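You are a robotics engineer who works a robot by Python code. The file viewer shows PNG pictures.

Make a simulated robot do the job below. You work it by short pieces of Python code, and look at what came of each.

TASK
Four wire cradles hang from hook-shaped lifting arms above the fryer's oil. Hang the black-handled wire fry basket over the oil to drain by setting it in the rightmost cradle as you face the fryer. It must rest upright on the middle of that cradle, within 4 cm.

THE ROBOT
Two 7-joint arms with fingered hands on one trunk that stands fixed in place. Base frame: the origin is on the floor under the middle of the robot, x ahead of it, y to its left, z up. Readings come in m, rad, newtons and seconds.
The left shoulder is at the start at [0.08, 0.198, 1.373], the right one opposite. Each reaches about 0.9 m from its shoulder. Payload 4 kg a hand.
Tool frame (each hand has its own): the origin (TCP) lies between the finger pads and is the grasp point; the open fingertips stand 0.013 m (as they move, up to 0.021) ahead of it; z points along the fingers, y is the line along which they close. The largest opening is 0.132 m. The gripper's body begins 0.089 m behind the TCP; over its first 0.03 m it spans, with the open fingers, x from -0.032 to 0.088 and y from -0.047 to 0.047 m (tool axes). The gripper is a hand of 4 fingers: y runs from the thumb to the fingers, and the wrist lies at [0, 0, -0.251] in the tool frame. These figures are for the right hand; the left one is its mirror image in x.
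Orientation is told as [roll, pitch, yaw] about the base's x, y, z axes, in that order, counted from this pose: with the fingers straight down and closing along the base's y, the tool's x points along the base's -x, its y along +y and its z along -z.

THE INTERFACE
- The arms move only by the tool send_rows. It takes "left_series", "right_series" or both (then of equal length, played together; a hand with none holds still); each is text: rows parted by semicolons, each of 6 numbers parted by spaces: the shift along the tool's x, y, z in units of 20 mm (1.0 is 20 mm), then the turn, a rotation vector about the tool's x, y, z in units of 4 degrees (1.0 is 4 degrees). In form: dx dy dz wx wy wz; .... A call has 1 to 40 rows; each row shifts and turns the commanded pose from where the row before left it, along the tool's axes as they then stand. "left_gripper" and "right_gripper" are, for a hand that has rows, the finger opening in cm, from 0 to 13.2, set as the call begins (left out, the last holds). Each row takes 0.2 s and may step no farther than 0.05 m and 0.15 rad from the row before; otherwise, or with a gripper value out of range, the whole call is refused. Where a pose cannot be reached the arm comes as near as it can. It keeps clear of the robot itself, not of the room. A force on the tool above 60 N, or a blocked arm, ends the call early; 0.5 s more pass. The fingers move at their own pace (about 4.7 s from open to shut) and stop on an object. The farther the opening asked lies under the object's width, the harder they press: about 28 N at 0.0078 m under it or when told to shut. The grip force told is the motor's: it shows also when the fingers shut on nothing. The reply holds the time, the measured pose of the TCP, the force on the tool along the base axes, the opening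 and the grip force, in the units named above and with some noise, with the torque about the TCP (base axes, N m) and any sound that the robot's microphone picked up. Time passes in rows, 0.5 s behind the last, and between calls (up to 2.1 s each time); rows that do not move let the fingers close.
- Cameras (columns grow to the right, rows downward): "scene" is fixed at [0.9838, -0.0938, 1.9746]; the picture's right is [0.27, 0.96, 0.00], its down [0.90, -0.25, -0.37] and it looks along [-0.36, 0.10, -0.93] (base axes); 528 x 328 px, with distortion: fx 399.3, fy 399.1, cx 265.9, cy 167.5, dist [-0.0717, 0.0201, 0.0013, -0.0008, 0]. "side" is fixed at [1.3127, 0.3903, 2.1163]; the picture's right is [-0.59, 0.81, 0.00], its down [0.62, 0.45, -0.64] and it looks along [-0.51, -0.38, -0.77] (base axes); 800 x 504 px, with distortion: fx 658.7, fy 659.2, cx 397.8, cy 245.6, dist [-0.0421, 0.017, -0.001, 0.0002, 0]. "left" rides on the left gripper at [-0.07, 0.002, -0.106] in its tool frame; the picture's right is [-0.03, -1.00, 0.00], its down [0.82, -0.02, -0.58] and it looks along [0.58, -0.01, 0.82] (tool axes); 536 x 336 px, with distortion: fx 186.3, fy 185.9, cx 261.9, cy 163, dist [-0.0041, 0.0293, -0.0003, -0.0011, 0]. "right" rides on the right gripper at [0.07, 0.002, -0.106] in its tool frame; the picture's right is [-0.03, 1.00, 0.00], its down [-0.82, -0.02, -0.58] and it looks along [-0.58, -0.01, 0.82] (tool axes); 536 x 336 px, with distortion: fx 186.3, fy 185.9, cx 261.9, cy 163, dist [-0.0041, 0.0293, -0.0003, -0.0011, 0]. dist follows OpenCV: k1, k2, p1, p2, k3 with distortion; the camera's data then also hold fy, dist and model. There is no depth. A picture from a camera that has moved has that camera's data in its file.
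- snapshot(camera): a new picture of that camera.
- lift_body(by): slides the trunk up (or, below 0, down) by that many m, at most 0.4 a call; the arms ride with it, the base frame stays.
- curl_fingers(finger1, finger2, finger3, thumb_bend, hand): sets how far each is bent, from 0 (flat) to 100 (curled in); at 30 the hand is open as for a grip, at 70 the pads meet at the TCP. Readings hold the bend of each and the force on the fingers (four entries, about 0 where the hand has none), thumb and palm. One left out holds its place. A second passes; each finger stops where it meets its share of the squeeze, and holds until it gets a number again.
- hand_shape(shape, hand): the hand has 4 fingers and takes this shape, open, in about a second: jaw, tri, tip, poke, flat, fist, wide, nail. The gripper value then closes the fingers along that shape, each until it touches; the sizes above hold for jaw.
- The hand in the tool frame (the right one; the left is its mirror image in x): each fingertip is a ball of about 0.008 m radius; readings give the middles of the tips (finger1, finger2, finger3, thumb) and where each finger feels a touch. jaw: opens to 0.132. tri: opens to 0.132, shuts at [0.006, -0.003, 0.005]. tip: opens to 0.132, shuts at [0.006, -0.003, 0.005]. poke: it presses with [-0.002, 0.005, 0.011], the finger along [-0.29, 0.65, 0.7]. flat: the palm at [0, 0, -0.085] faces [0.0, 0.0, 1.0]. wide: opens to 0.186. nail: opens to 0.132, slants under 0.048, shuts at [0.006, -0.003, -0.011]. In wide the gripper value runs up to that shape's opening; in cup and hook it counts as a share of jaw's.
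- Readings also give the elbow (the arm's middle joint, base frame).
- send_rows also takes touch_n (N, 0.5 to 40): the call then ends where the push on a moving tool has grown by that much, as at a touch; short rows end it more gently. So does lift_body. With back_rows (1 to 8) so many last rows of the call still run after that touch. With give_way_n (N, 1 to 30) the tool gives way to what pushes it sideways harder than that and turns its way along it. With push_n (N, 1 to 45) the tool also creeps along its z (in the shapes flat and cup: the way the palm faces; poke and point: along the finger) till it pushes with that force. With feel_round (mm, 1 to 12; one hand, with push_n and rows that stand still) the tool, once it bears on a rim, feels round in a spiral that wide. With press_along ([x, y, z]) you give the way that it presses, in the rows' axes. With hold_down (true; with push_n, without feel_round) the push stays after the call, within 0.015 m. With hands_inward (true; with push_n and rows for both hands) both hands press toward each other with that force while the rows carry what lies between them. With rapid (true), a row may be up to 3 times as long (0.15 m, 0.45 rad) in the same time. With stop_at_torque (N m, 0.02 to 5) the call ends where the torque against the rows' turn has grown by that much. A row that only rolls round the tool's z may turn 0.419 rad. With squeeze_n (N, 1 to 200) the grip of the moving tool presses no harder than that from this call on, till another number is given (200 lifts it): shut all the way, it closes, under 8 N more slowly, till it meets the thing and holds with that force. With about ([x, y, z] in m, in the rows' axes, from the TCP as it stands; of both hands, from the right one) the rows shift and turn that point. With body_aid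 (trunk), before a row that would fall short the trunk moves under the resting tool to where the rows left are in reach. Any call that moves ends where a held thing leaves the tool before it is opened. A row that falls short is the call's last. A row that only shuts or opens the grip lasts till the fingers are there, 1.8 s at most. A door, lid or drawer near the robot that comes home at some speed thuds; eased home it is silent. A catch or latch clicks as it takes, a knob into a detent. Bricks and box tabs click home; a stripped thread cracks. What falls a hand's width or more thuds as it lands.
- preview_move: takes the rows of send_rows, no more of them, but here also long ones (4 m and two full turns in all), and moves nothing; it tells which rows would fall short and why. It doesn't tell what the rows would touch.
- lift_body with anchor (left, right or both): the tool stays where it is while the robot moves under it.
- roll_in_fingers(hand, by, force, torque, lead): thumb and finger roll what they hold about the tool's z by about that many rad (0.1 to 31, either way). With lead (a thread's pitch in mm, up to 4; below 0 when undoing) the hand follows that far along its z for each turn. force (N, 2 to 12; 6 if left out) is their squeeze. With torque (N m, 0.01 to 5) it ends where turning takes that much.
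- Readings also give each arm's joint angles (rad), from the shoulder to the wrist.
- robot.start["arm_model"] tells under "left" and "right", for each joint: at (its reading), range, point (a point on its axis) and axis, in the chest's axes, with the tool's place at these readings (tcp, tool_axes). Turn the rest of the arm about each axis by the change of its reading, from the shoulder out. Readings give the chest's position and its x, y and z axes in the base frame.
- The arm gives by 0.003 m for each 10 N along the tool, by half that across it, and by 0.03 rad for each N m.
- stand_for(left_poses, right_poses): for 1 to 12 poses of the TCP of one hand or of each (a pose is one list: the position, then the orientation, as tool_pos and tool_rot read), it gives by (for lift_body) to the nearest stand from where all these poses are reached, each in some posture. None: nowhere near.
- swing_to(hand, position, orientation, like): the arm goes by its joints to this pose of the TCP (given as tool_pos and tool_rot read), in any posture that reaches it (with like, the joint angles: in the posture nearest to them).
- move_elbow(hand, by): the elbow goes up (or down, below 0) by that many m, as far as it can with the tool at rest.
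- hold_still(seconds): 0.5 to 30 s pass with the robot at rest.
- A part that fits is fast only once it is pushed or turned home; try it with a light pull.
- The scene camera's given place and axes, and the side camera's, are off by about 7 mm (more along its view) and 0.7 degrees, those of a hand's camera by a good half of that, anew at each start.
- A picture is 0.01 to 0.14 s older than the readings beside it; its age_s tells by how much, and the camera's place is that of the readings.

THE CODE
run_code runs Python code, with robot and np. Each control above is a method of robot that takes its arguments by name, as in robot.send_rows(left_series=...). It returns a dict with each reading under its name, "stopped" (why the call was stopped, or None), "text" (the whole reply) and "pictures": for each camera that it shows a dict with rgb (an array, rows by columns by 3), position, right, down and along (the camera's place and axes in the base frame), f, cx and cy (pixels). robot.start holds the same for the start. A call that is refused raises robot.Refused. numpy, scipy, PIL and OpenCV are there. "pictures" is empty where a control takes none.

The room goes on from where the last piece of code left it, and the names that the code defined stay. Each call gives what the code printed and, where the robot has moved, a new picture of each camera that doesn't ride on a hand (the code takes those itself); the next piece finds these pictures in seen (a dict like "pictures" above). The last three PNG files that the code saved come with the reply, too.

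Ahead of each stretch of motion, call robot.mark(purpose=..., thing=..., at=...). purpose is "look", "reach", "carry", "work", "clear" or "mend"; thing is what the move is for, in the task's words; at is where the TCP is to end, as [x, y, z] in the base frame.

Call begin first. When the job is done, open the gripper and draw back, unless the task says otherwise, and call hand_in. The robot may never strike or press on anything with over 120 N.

Request:
begin()

```text
The code runs in /workdir/runs/start0.
time_s: 0.0
left_tool_pos: [0.5972, 0.218, 1.1793]
left_tool_rot: [0.0, -0.001, 0.001]
left_contact_force: [-0.2, -0.3, -0.5]
left_ft_torque: [0.01, -0.01, -0.02]
left_gripper_width: 0.1321
left_gripper_force: 0.1
left_shape: jaw
left_bend: [30.0, 30.0, 30.0, 30.0]
left_finger forces: [0.0, 0.1, 0.0, 0.0, 0.0, 0.0]
left_fingertips: [[-0.0175, 0.0743, 0.0051], [0.0182, 0.0734, 0.0043], [0.0188, -0.0739, 0.0048], [-0.018, -0.0746, 0.005]]
left_joint angles: [0.042, 0.531, 1.463, 0.035, 1.958, 2.74, -2.796]
left_elbow: [0.3043, 0.2065, 1.3296]
right_tool_pos: [0.5689, -0.287, 1.1792]
right_tool_rot: [0.0, 0.001, -0.001]
right_contact_force: [-0.2, 1.0, -0.3]
right_ft_torque: [0.0, 0.02, 0.0]
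right_gripper_width: 0.1319
right_gripper_force: 0.0
right_shape: jaw
right_bend: [30.0, 30.0, 30.0, 30.0]
right_finger forces: [0.0, 0.0, 0.0, 0.1, 0.1, 0.0]
right_fingertips: [[0.0178, 0.0741, 0.0053], [-0.0182, 0.0742, 0.0053], [-0.0176, -0.0739, 0.0048], [0.0177, -0.0738, 0.0049]]
right_joint angles: [0.183, 0.407, 1.581, 0.075, 1.845, 2.862, 0.091]
right_elbow: [0.2834, -0.2346, 1.319]
trunk travel left (down, up): [-0.783, 0.057]
chest position: [0.0046, -0.0007, 1.3733]
chest axes: [[1.0, 0.0002, -0.0032], [-0.0002, 1.0, 0.0002], [0.0032, -0.0002, 1.0]]
at 0 s; pictures: scene, side
```

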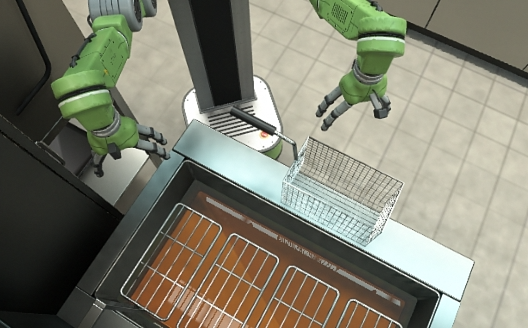

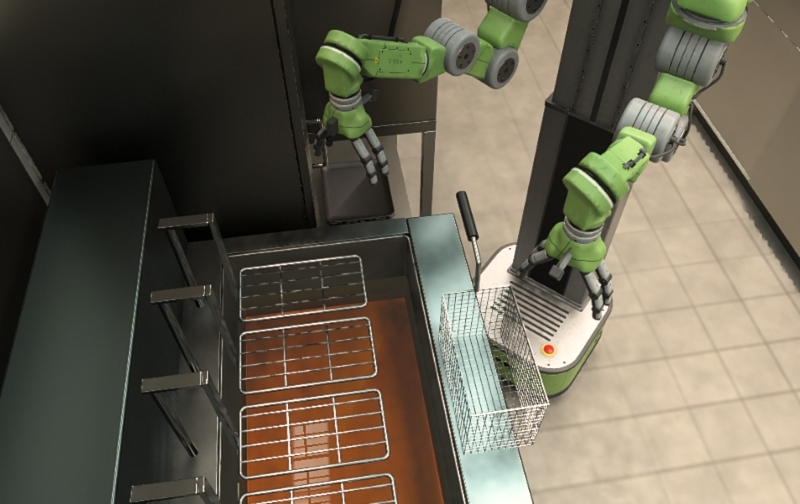

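```python
import cv2, numpy as np
from PIL import Image
S=robot.start
print(S.keys())
P=S['pictures']
for k,v in P.items():
    print(k,{a:(b if a!='rgb' else b.shape) for a,b in v.items()})
print(S['arm_model'])
def save(img,name,s=1,box=None):
    if box: img=img[box[1]:box[3],box[0]:box[2]]
    Image.fromarray(cv2.resize(np.ascontiguousarray(img),None,fx=s,fy=s,interpolation=cv2.INTER_CUBIC)).save(name)
save(P['scene']['rgb'],'a.png',3)
l=robot.snapshot(camera='left'); r=robot.snapshot(camera='right')
print(l.keys())
PL=l['pictures']['left'];PR=r['pictures']['right']
save(PL['rgb'],'l.png',2.5);save(PR['rgb'],'r.png',2.5)
```

```text
dict_keys(['stopped', 'text', 'time_s', 'left_tool_pos', 'left_tool_rot', 'left_contact_force', 'left_ft_torque', 'left_gripper_width', 'left_gripper_force', 'left_shape', 'left_bend', 'left_finger forces', 'left_fingertips', 'left_joint angles', 'left_elbow', 'right_tool_pos', 'right_tool_rot', 'right_contact_force', 'right_ft_torque', 'right_gripper_width', 'right_gripper_force', 'right_shape', 'right_bend', 'right_finger forces', 'right_fingertips', 'right_joint angles', 'right_elbow', 'trunk travel left (down, up)', 'chest position', 'chest axes', 'pictures', 'arm_model'])
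scene {'position': array([ 0.9838, -0.0938,  1.9746]), 'right': array([0.2685, 0.9633, 0.    ]), 'down': array([ 0.895 , -0.2495, -0.3699]), 'along': array([-0.3563,  0.0993, -0.9291]), 'f': 399.3, 'cx': 265.9, 'cy': 167.5, 'fy': 399.1, 'dist': array([-0.0717,  0.0201,  0.0013, -0.0008,  0.    ]), 'model': 'radial', 'age_s': 0.088, 'rgb': (328, 528, 3)}
right {'position': array([ 0.4958, -0.2872,  1.2863]), 'right': array([0.0243, 0.9997, 0.001 ]), 'down': array([ 0.8168, -0.0205,  0.5765]), 'along': array([ 0.5763, -0.0132, -0.8171]), 'f': 186.3, 'cx': 261.9, 'cy': 163.0, 'fy': 185.9, 'dist': array([-0.0041,  0.0293, -0.0003, -0.0011,  0.    ]), 'model': 'radial', 'age_s': 0.053, 'rgb': (336, 536, 3)}
left {'position': array([0.6654, 0.2206, 1.285 ]), 'right': array([ 0.0278, -0.9996,  0.0013]), 'down': array([-0.8149, -0.0219,  0.5793]), 'along': array([-0.5791, -0.0171, -0.8151]), 'f': 186.3, 'cx': 261.9, 'cy': 163.0, 'fy': 185.9, 'dist': array([-0.0041,  0.0293, -0.0003, -0.0011,  0.    ]), 'model': 'radial', 'age_s': 0.025, 'rgb': (336, 536, 3)}
side {'position': array([1.3127, 0.3903, 2.1163]), 'right': array([-0.5902,  0.8073,  0.    ]), 'down': array([ 0.622 ,  0.4548, -0.6374]), 'along': array([-0.5146, -0.3762, -0.7705]), 'f': 658.7, 'cx': 397.8, 'cy': 245.6, 'fy': 659.2, 'dist': array([-0.0421,  0.017 , -0.001 ,  0.0002,  0.    ]), 'model': 'radial', 'age_s': 0.101, 'rgb': (504, 800, 3)}
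{'left': {'at': [0.04259, 0.53041, 1.46311, 0.03508, 1.95791, 2.73947, -2.79689], 'range': [[-1.8675, 1.8675], [-1.15192, 2.16421], [-0.45379, 1.65806], [0.03491, 2.56563], [-2.86234, 2.86234], [-2.86234, 2.86234], [-3.00197, 3.00197]], 'point': [[0.0753, 0.1978, 0.1004], [0.0757, 0.1978, 0.0003], [0.161, 0.2014, -0.1443], [0.2989, 0.2073, -0.0421], [0.4023, 0.2117, -0.0309], [0.588, 0.2196, 0.0614], [0.5884, 0.2196, -0.0086]], 'axis': [[-0.0032, 0.0002, 1.0], [0.0425, -0.9991, 0.0003], [0.0425, -0.9991, 0.0003], [0.0425, -0.9991, 0.0003], [-0.8948, -0.0382, -0.4448], [-0.8178, 0.2926, 0.4956], [-0.0055, 0.0003, 1.0]], 'slides': [False, False, False, False, False, False, False], 'tcp': [0.5894, 0.2196, -0.19], 'tool_axes': [[-1.0, -0.0003, -0.0055], [-0.0003, 1.0, -0.0003], [0.0055, -0.0003, -1.0]]}, 'right': {'at': [0.18274, 0.40666, 1.58197, 0.0747, 1.84481, 2.86286, 0.09076], 'range': [[-1.8675, 1.8675], [-1.15192, 2.16421], [-0.45379, 1.65806], [0.03491, 2.56563], [-2.86234, 2.86234], [-2.86234, 2.86234], [-3.00197, 3.00197]], 'point': [[0.0753, -0.1972, 0.1005], [0.0757, -0.1972, 0.0004], [0.1415, -0.2094, -0.1536], [0.2777, -0.2346, -0.0521], [0.379, -0.2533, -0.0373], [0.5585, -0.2865, 0.0613], [0.5589, -0.2865, -0.0087]], 'axis': [[0.0032, -0.0002, -1.0], [-0.1818, -0.9833, -0.0004], [-0.1818, -0.9833, -0.0004], [-0.1818, -0.9833, -0.0004], [0.865, -0.1601, 0.4756], [0.8652, 0.0786, -0.4953], [0.0057, -0.0001, -1.0]], 'slides': [False, False, False, False, False, False, False], 'tcp': [0.5599, -0.2866, -0.19], 'tool_axes': [[-1.0, -0.0001, -0.0057], [-0.0001, 1.0, -0.0001], [0.0057, -0.0001, -1.0]]}}
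dict_keys(['stopped', 'text', 'taken', 'pictures'])
at 0 s; pictures: a.png, l.png, r.png
```

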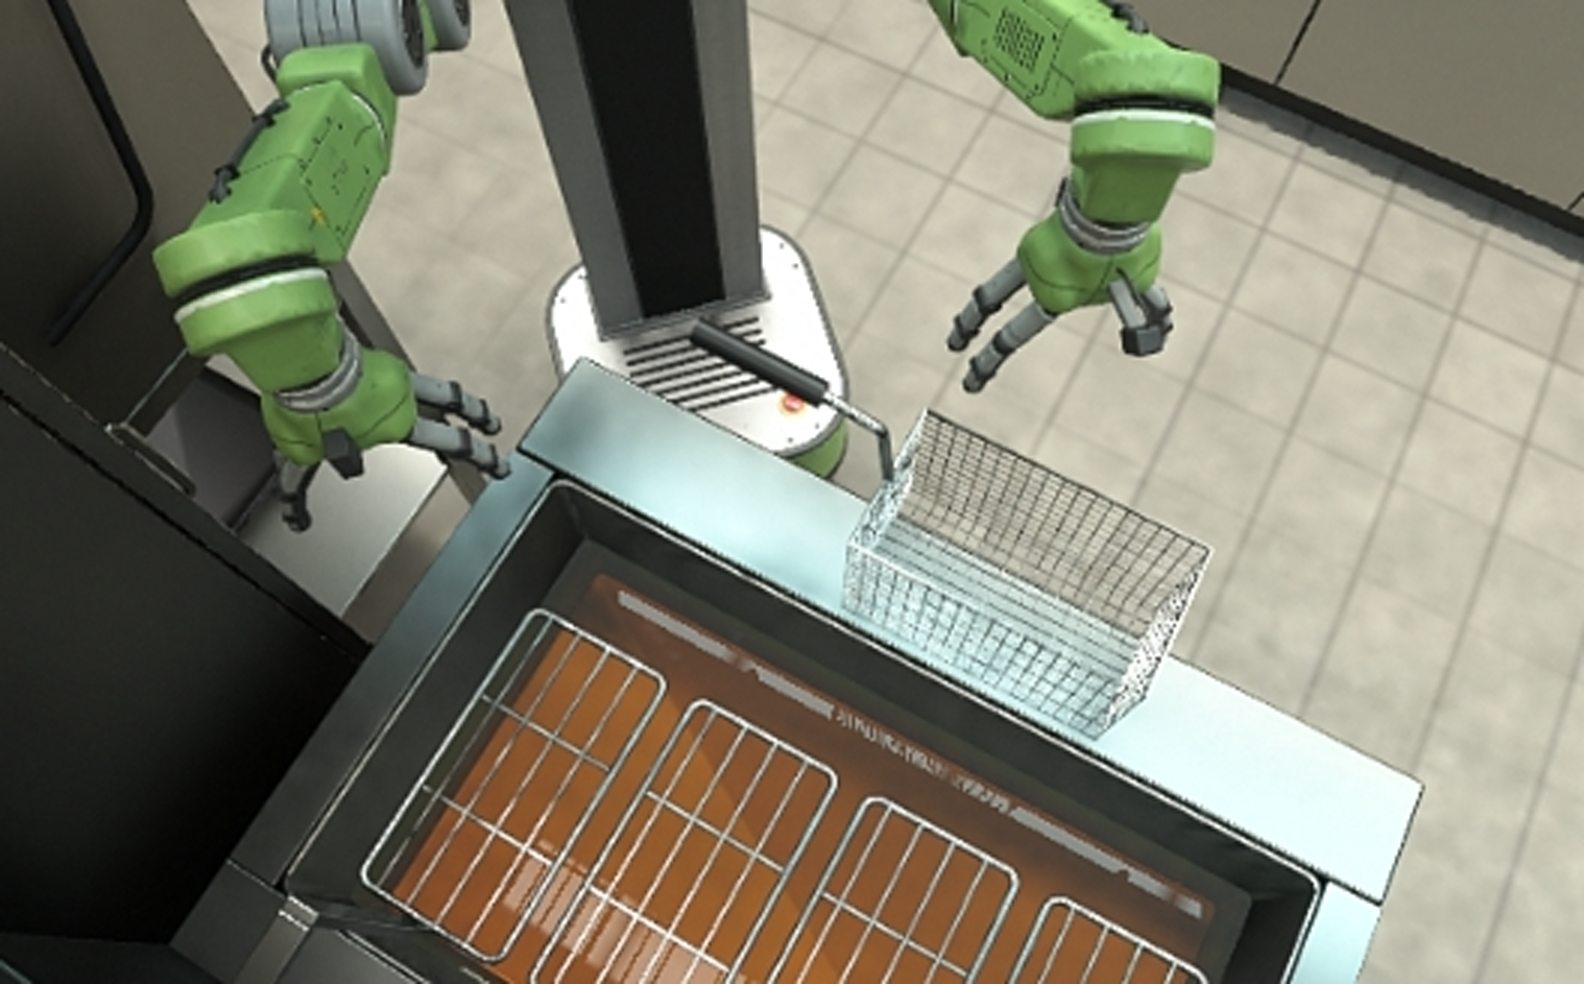

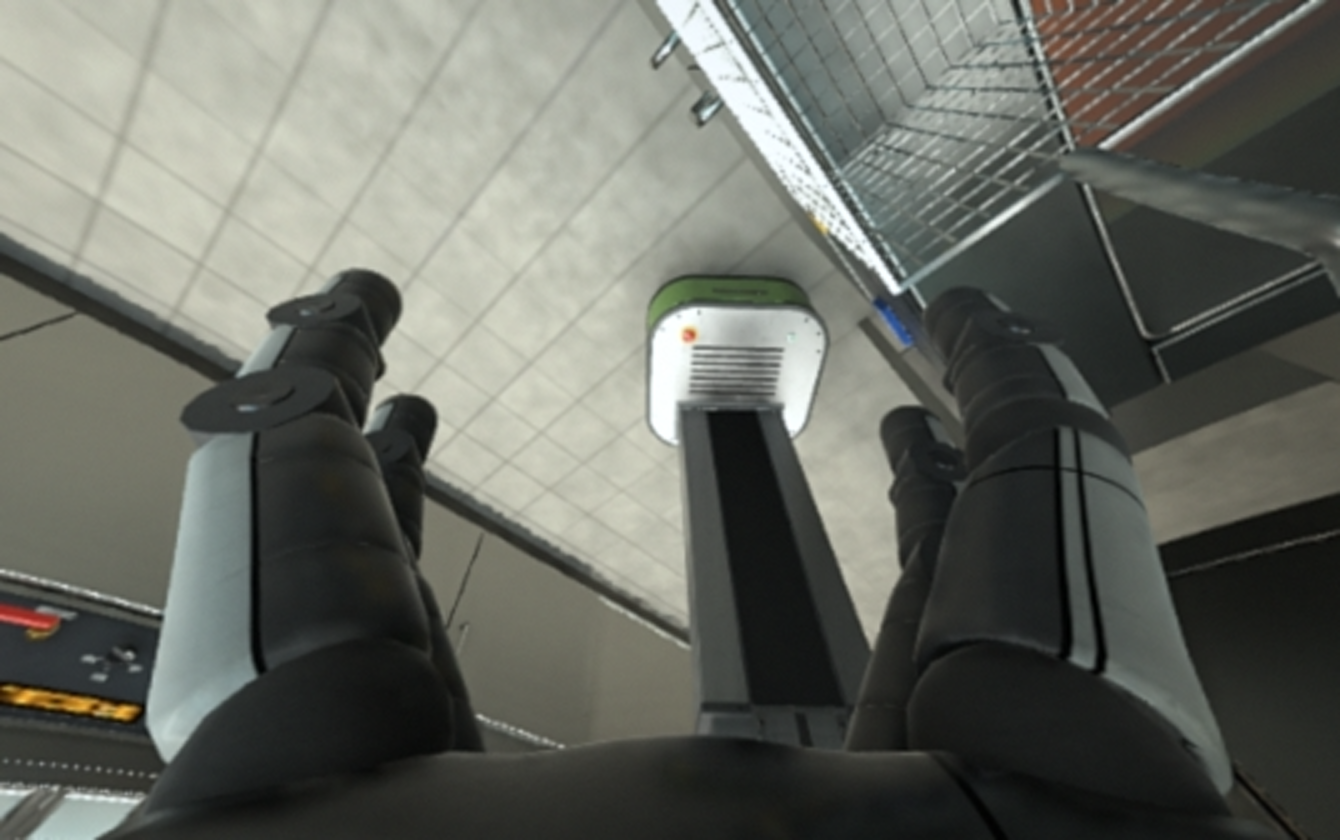

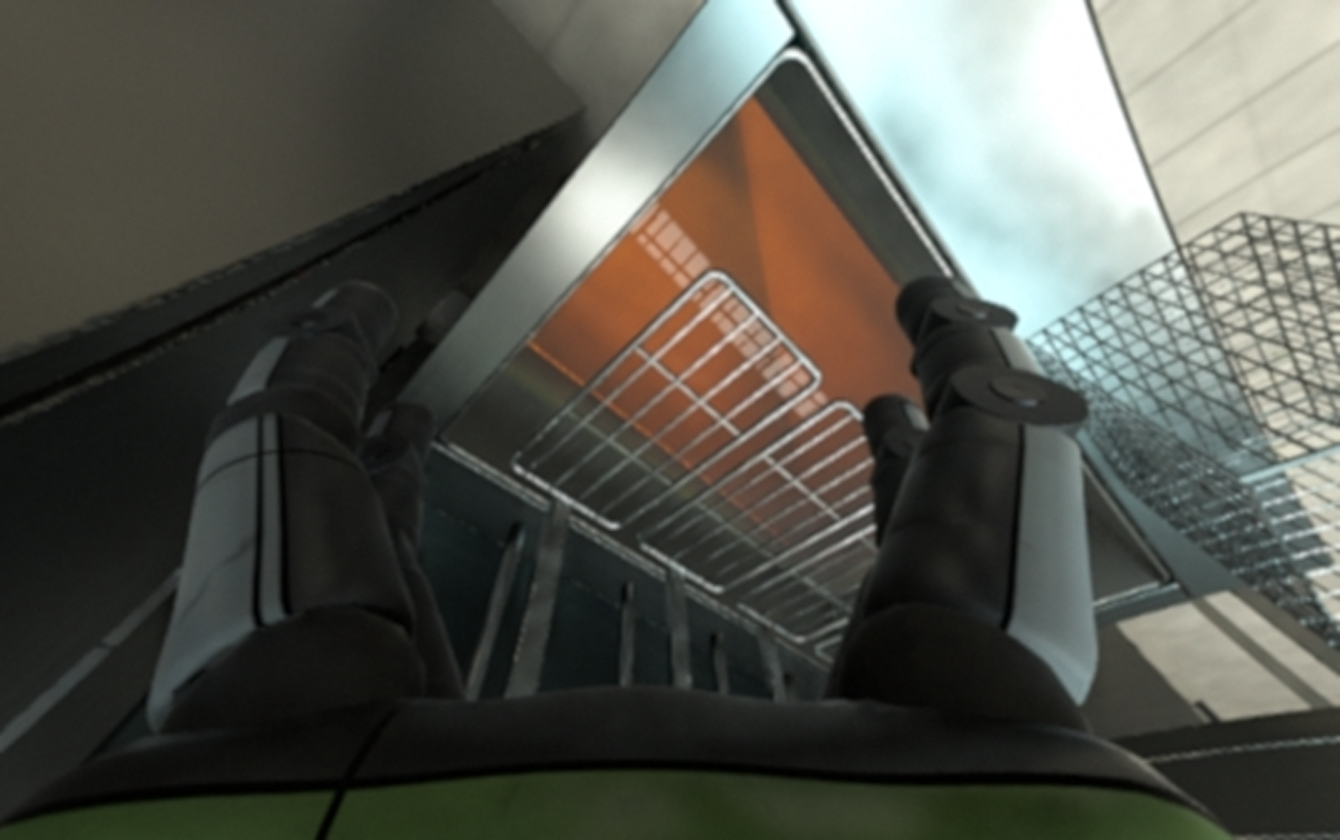

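```python
def grid(img,name,box,s,step=10):
    c=img[box[1]:box[3],box[0]:box[2]]
    c=cv2.resize(np.ascontiguousarray(c),None,fx=s,fy=s,interpolation=cv2.INTER_CUBIC)
    Image.fromarray(c).save(name)
save(P['side']['rgb'],'a.png',2)
save(P['side']['rgb'],'b.png',5,(400,170,600,470))
save(P['side']['rgb'],'c.png',5,(140,190,440,410))
```

```text
at 0 s; pictures: a.png, b.png, c.png
```

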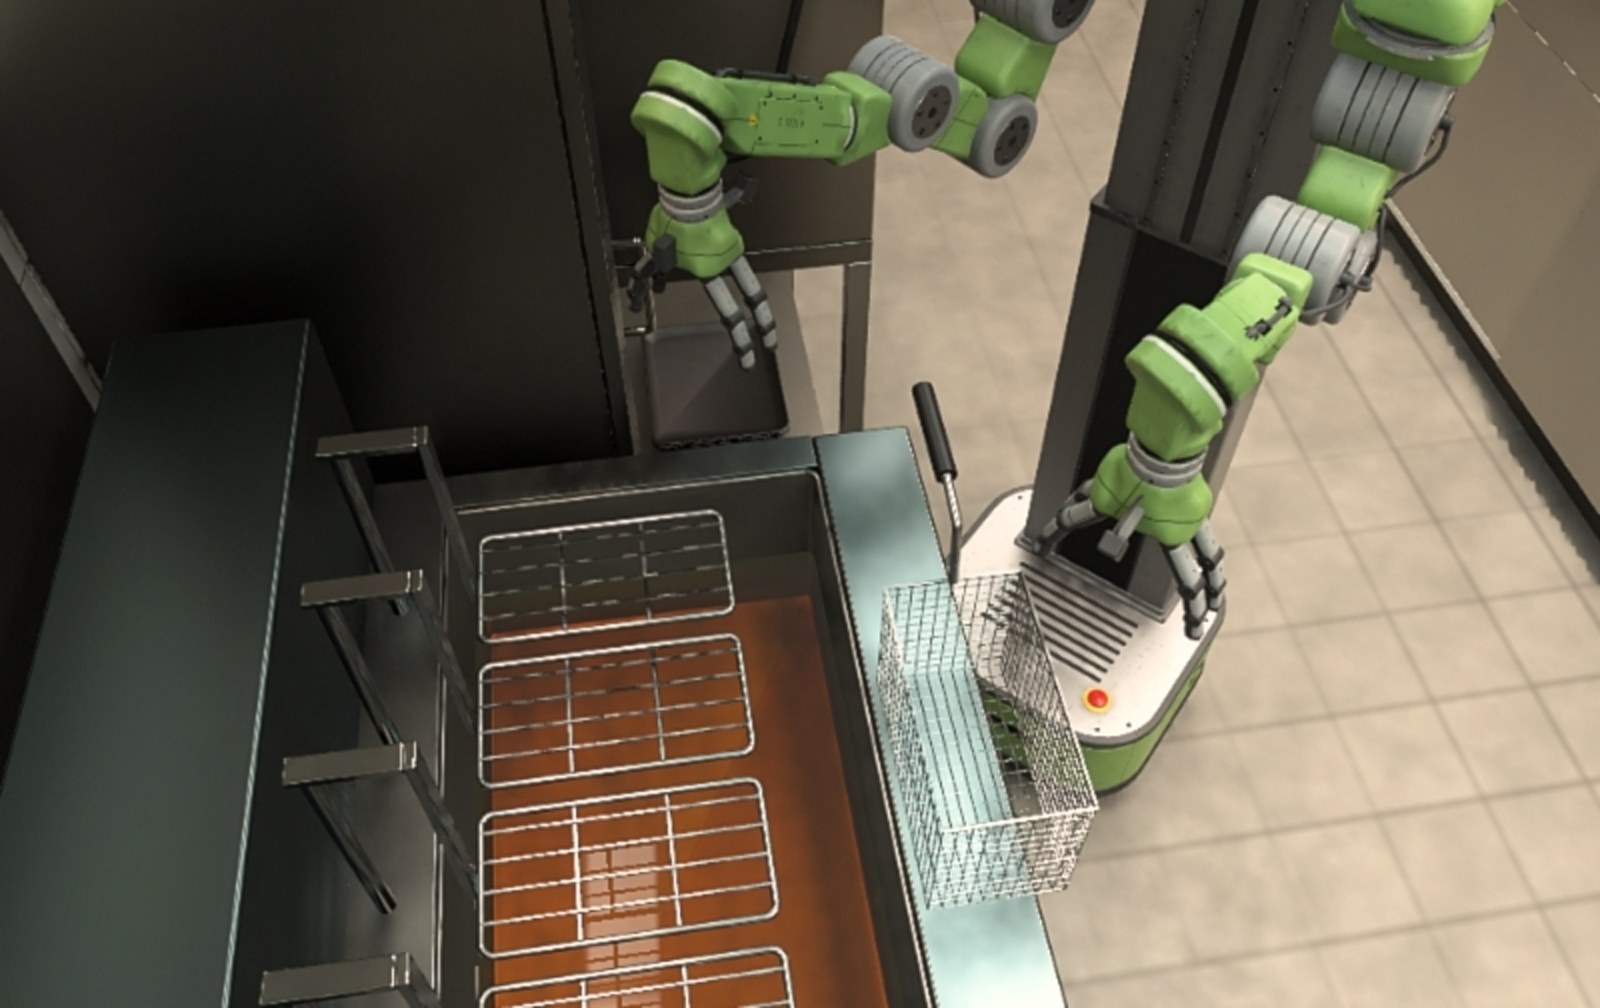

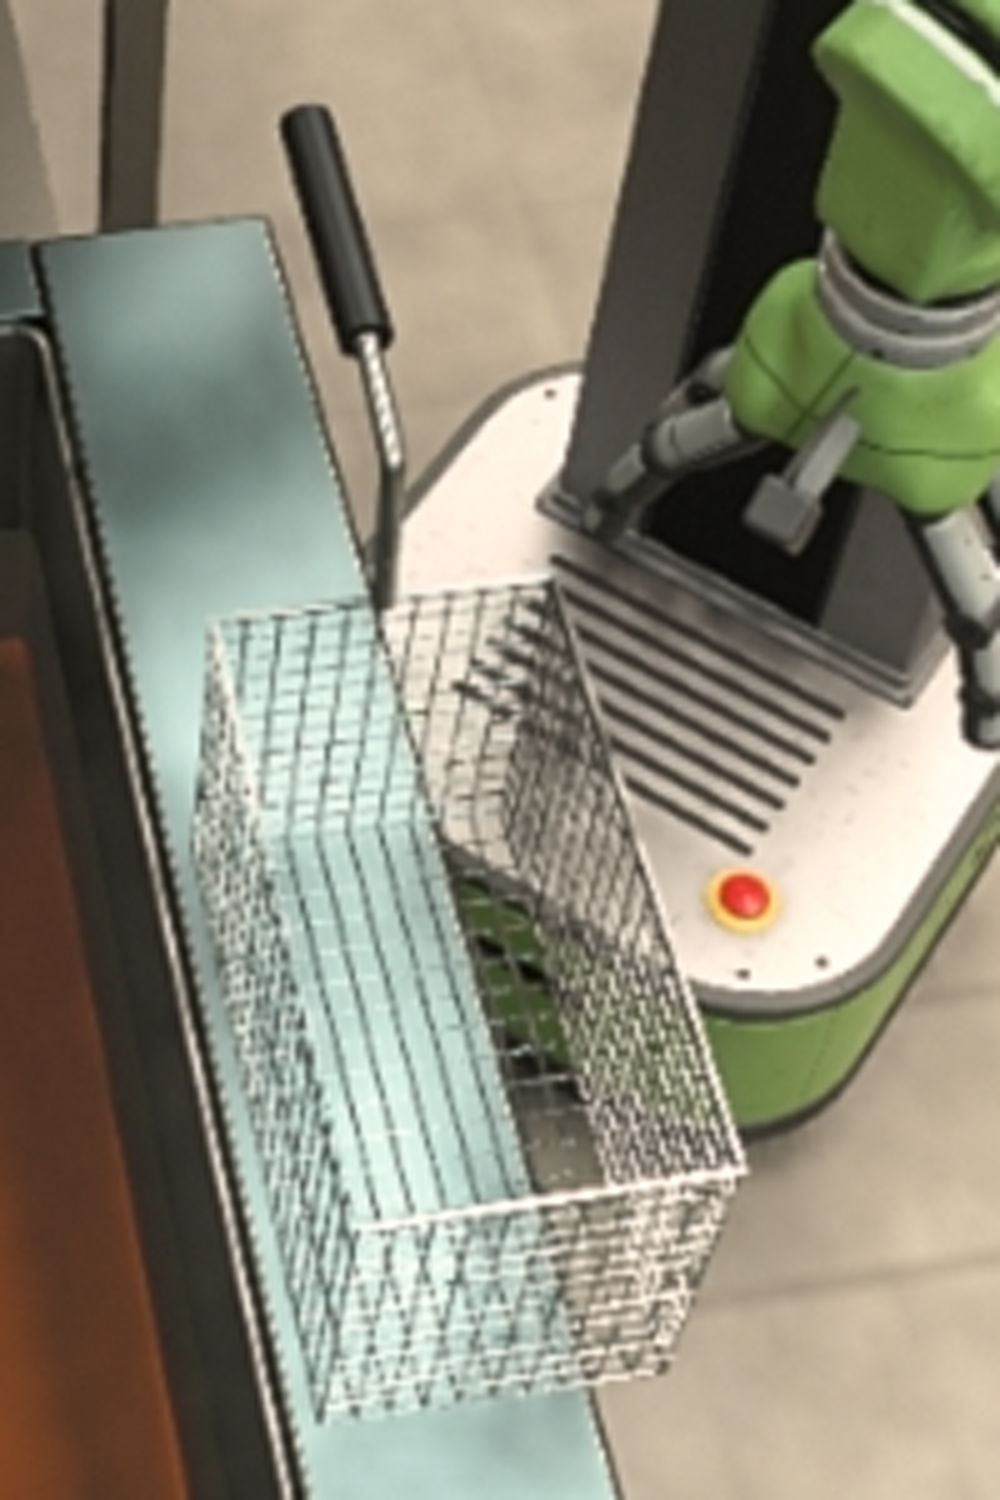

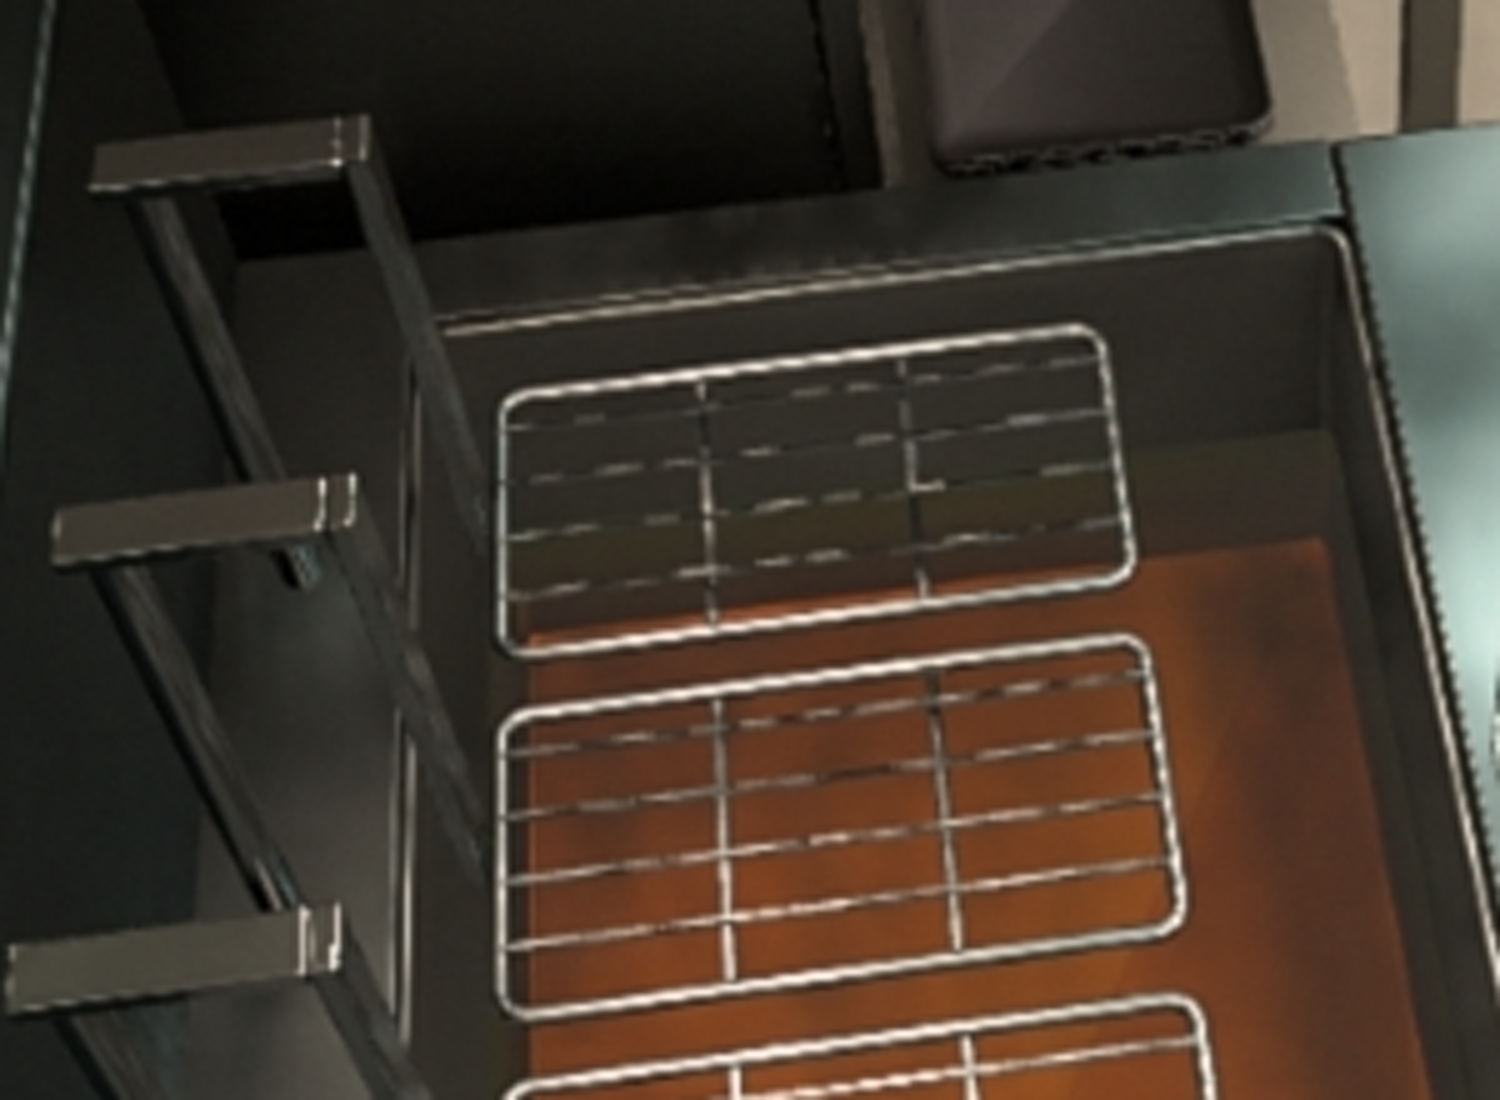

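```python
save(P['scene']['rgb'],'a.png',7,(215,90,425,260))
save(P['scene']['rgb'],'b.png',7,(60,150,290,328))
save(PR['rgb'],'c.png',6,(160,0,380,280))
```

```text
at 0 s; pictures: a.png, b.png, c.png
```

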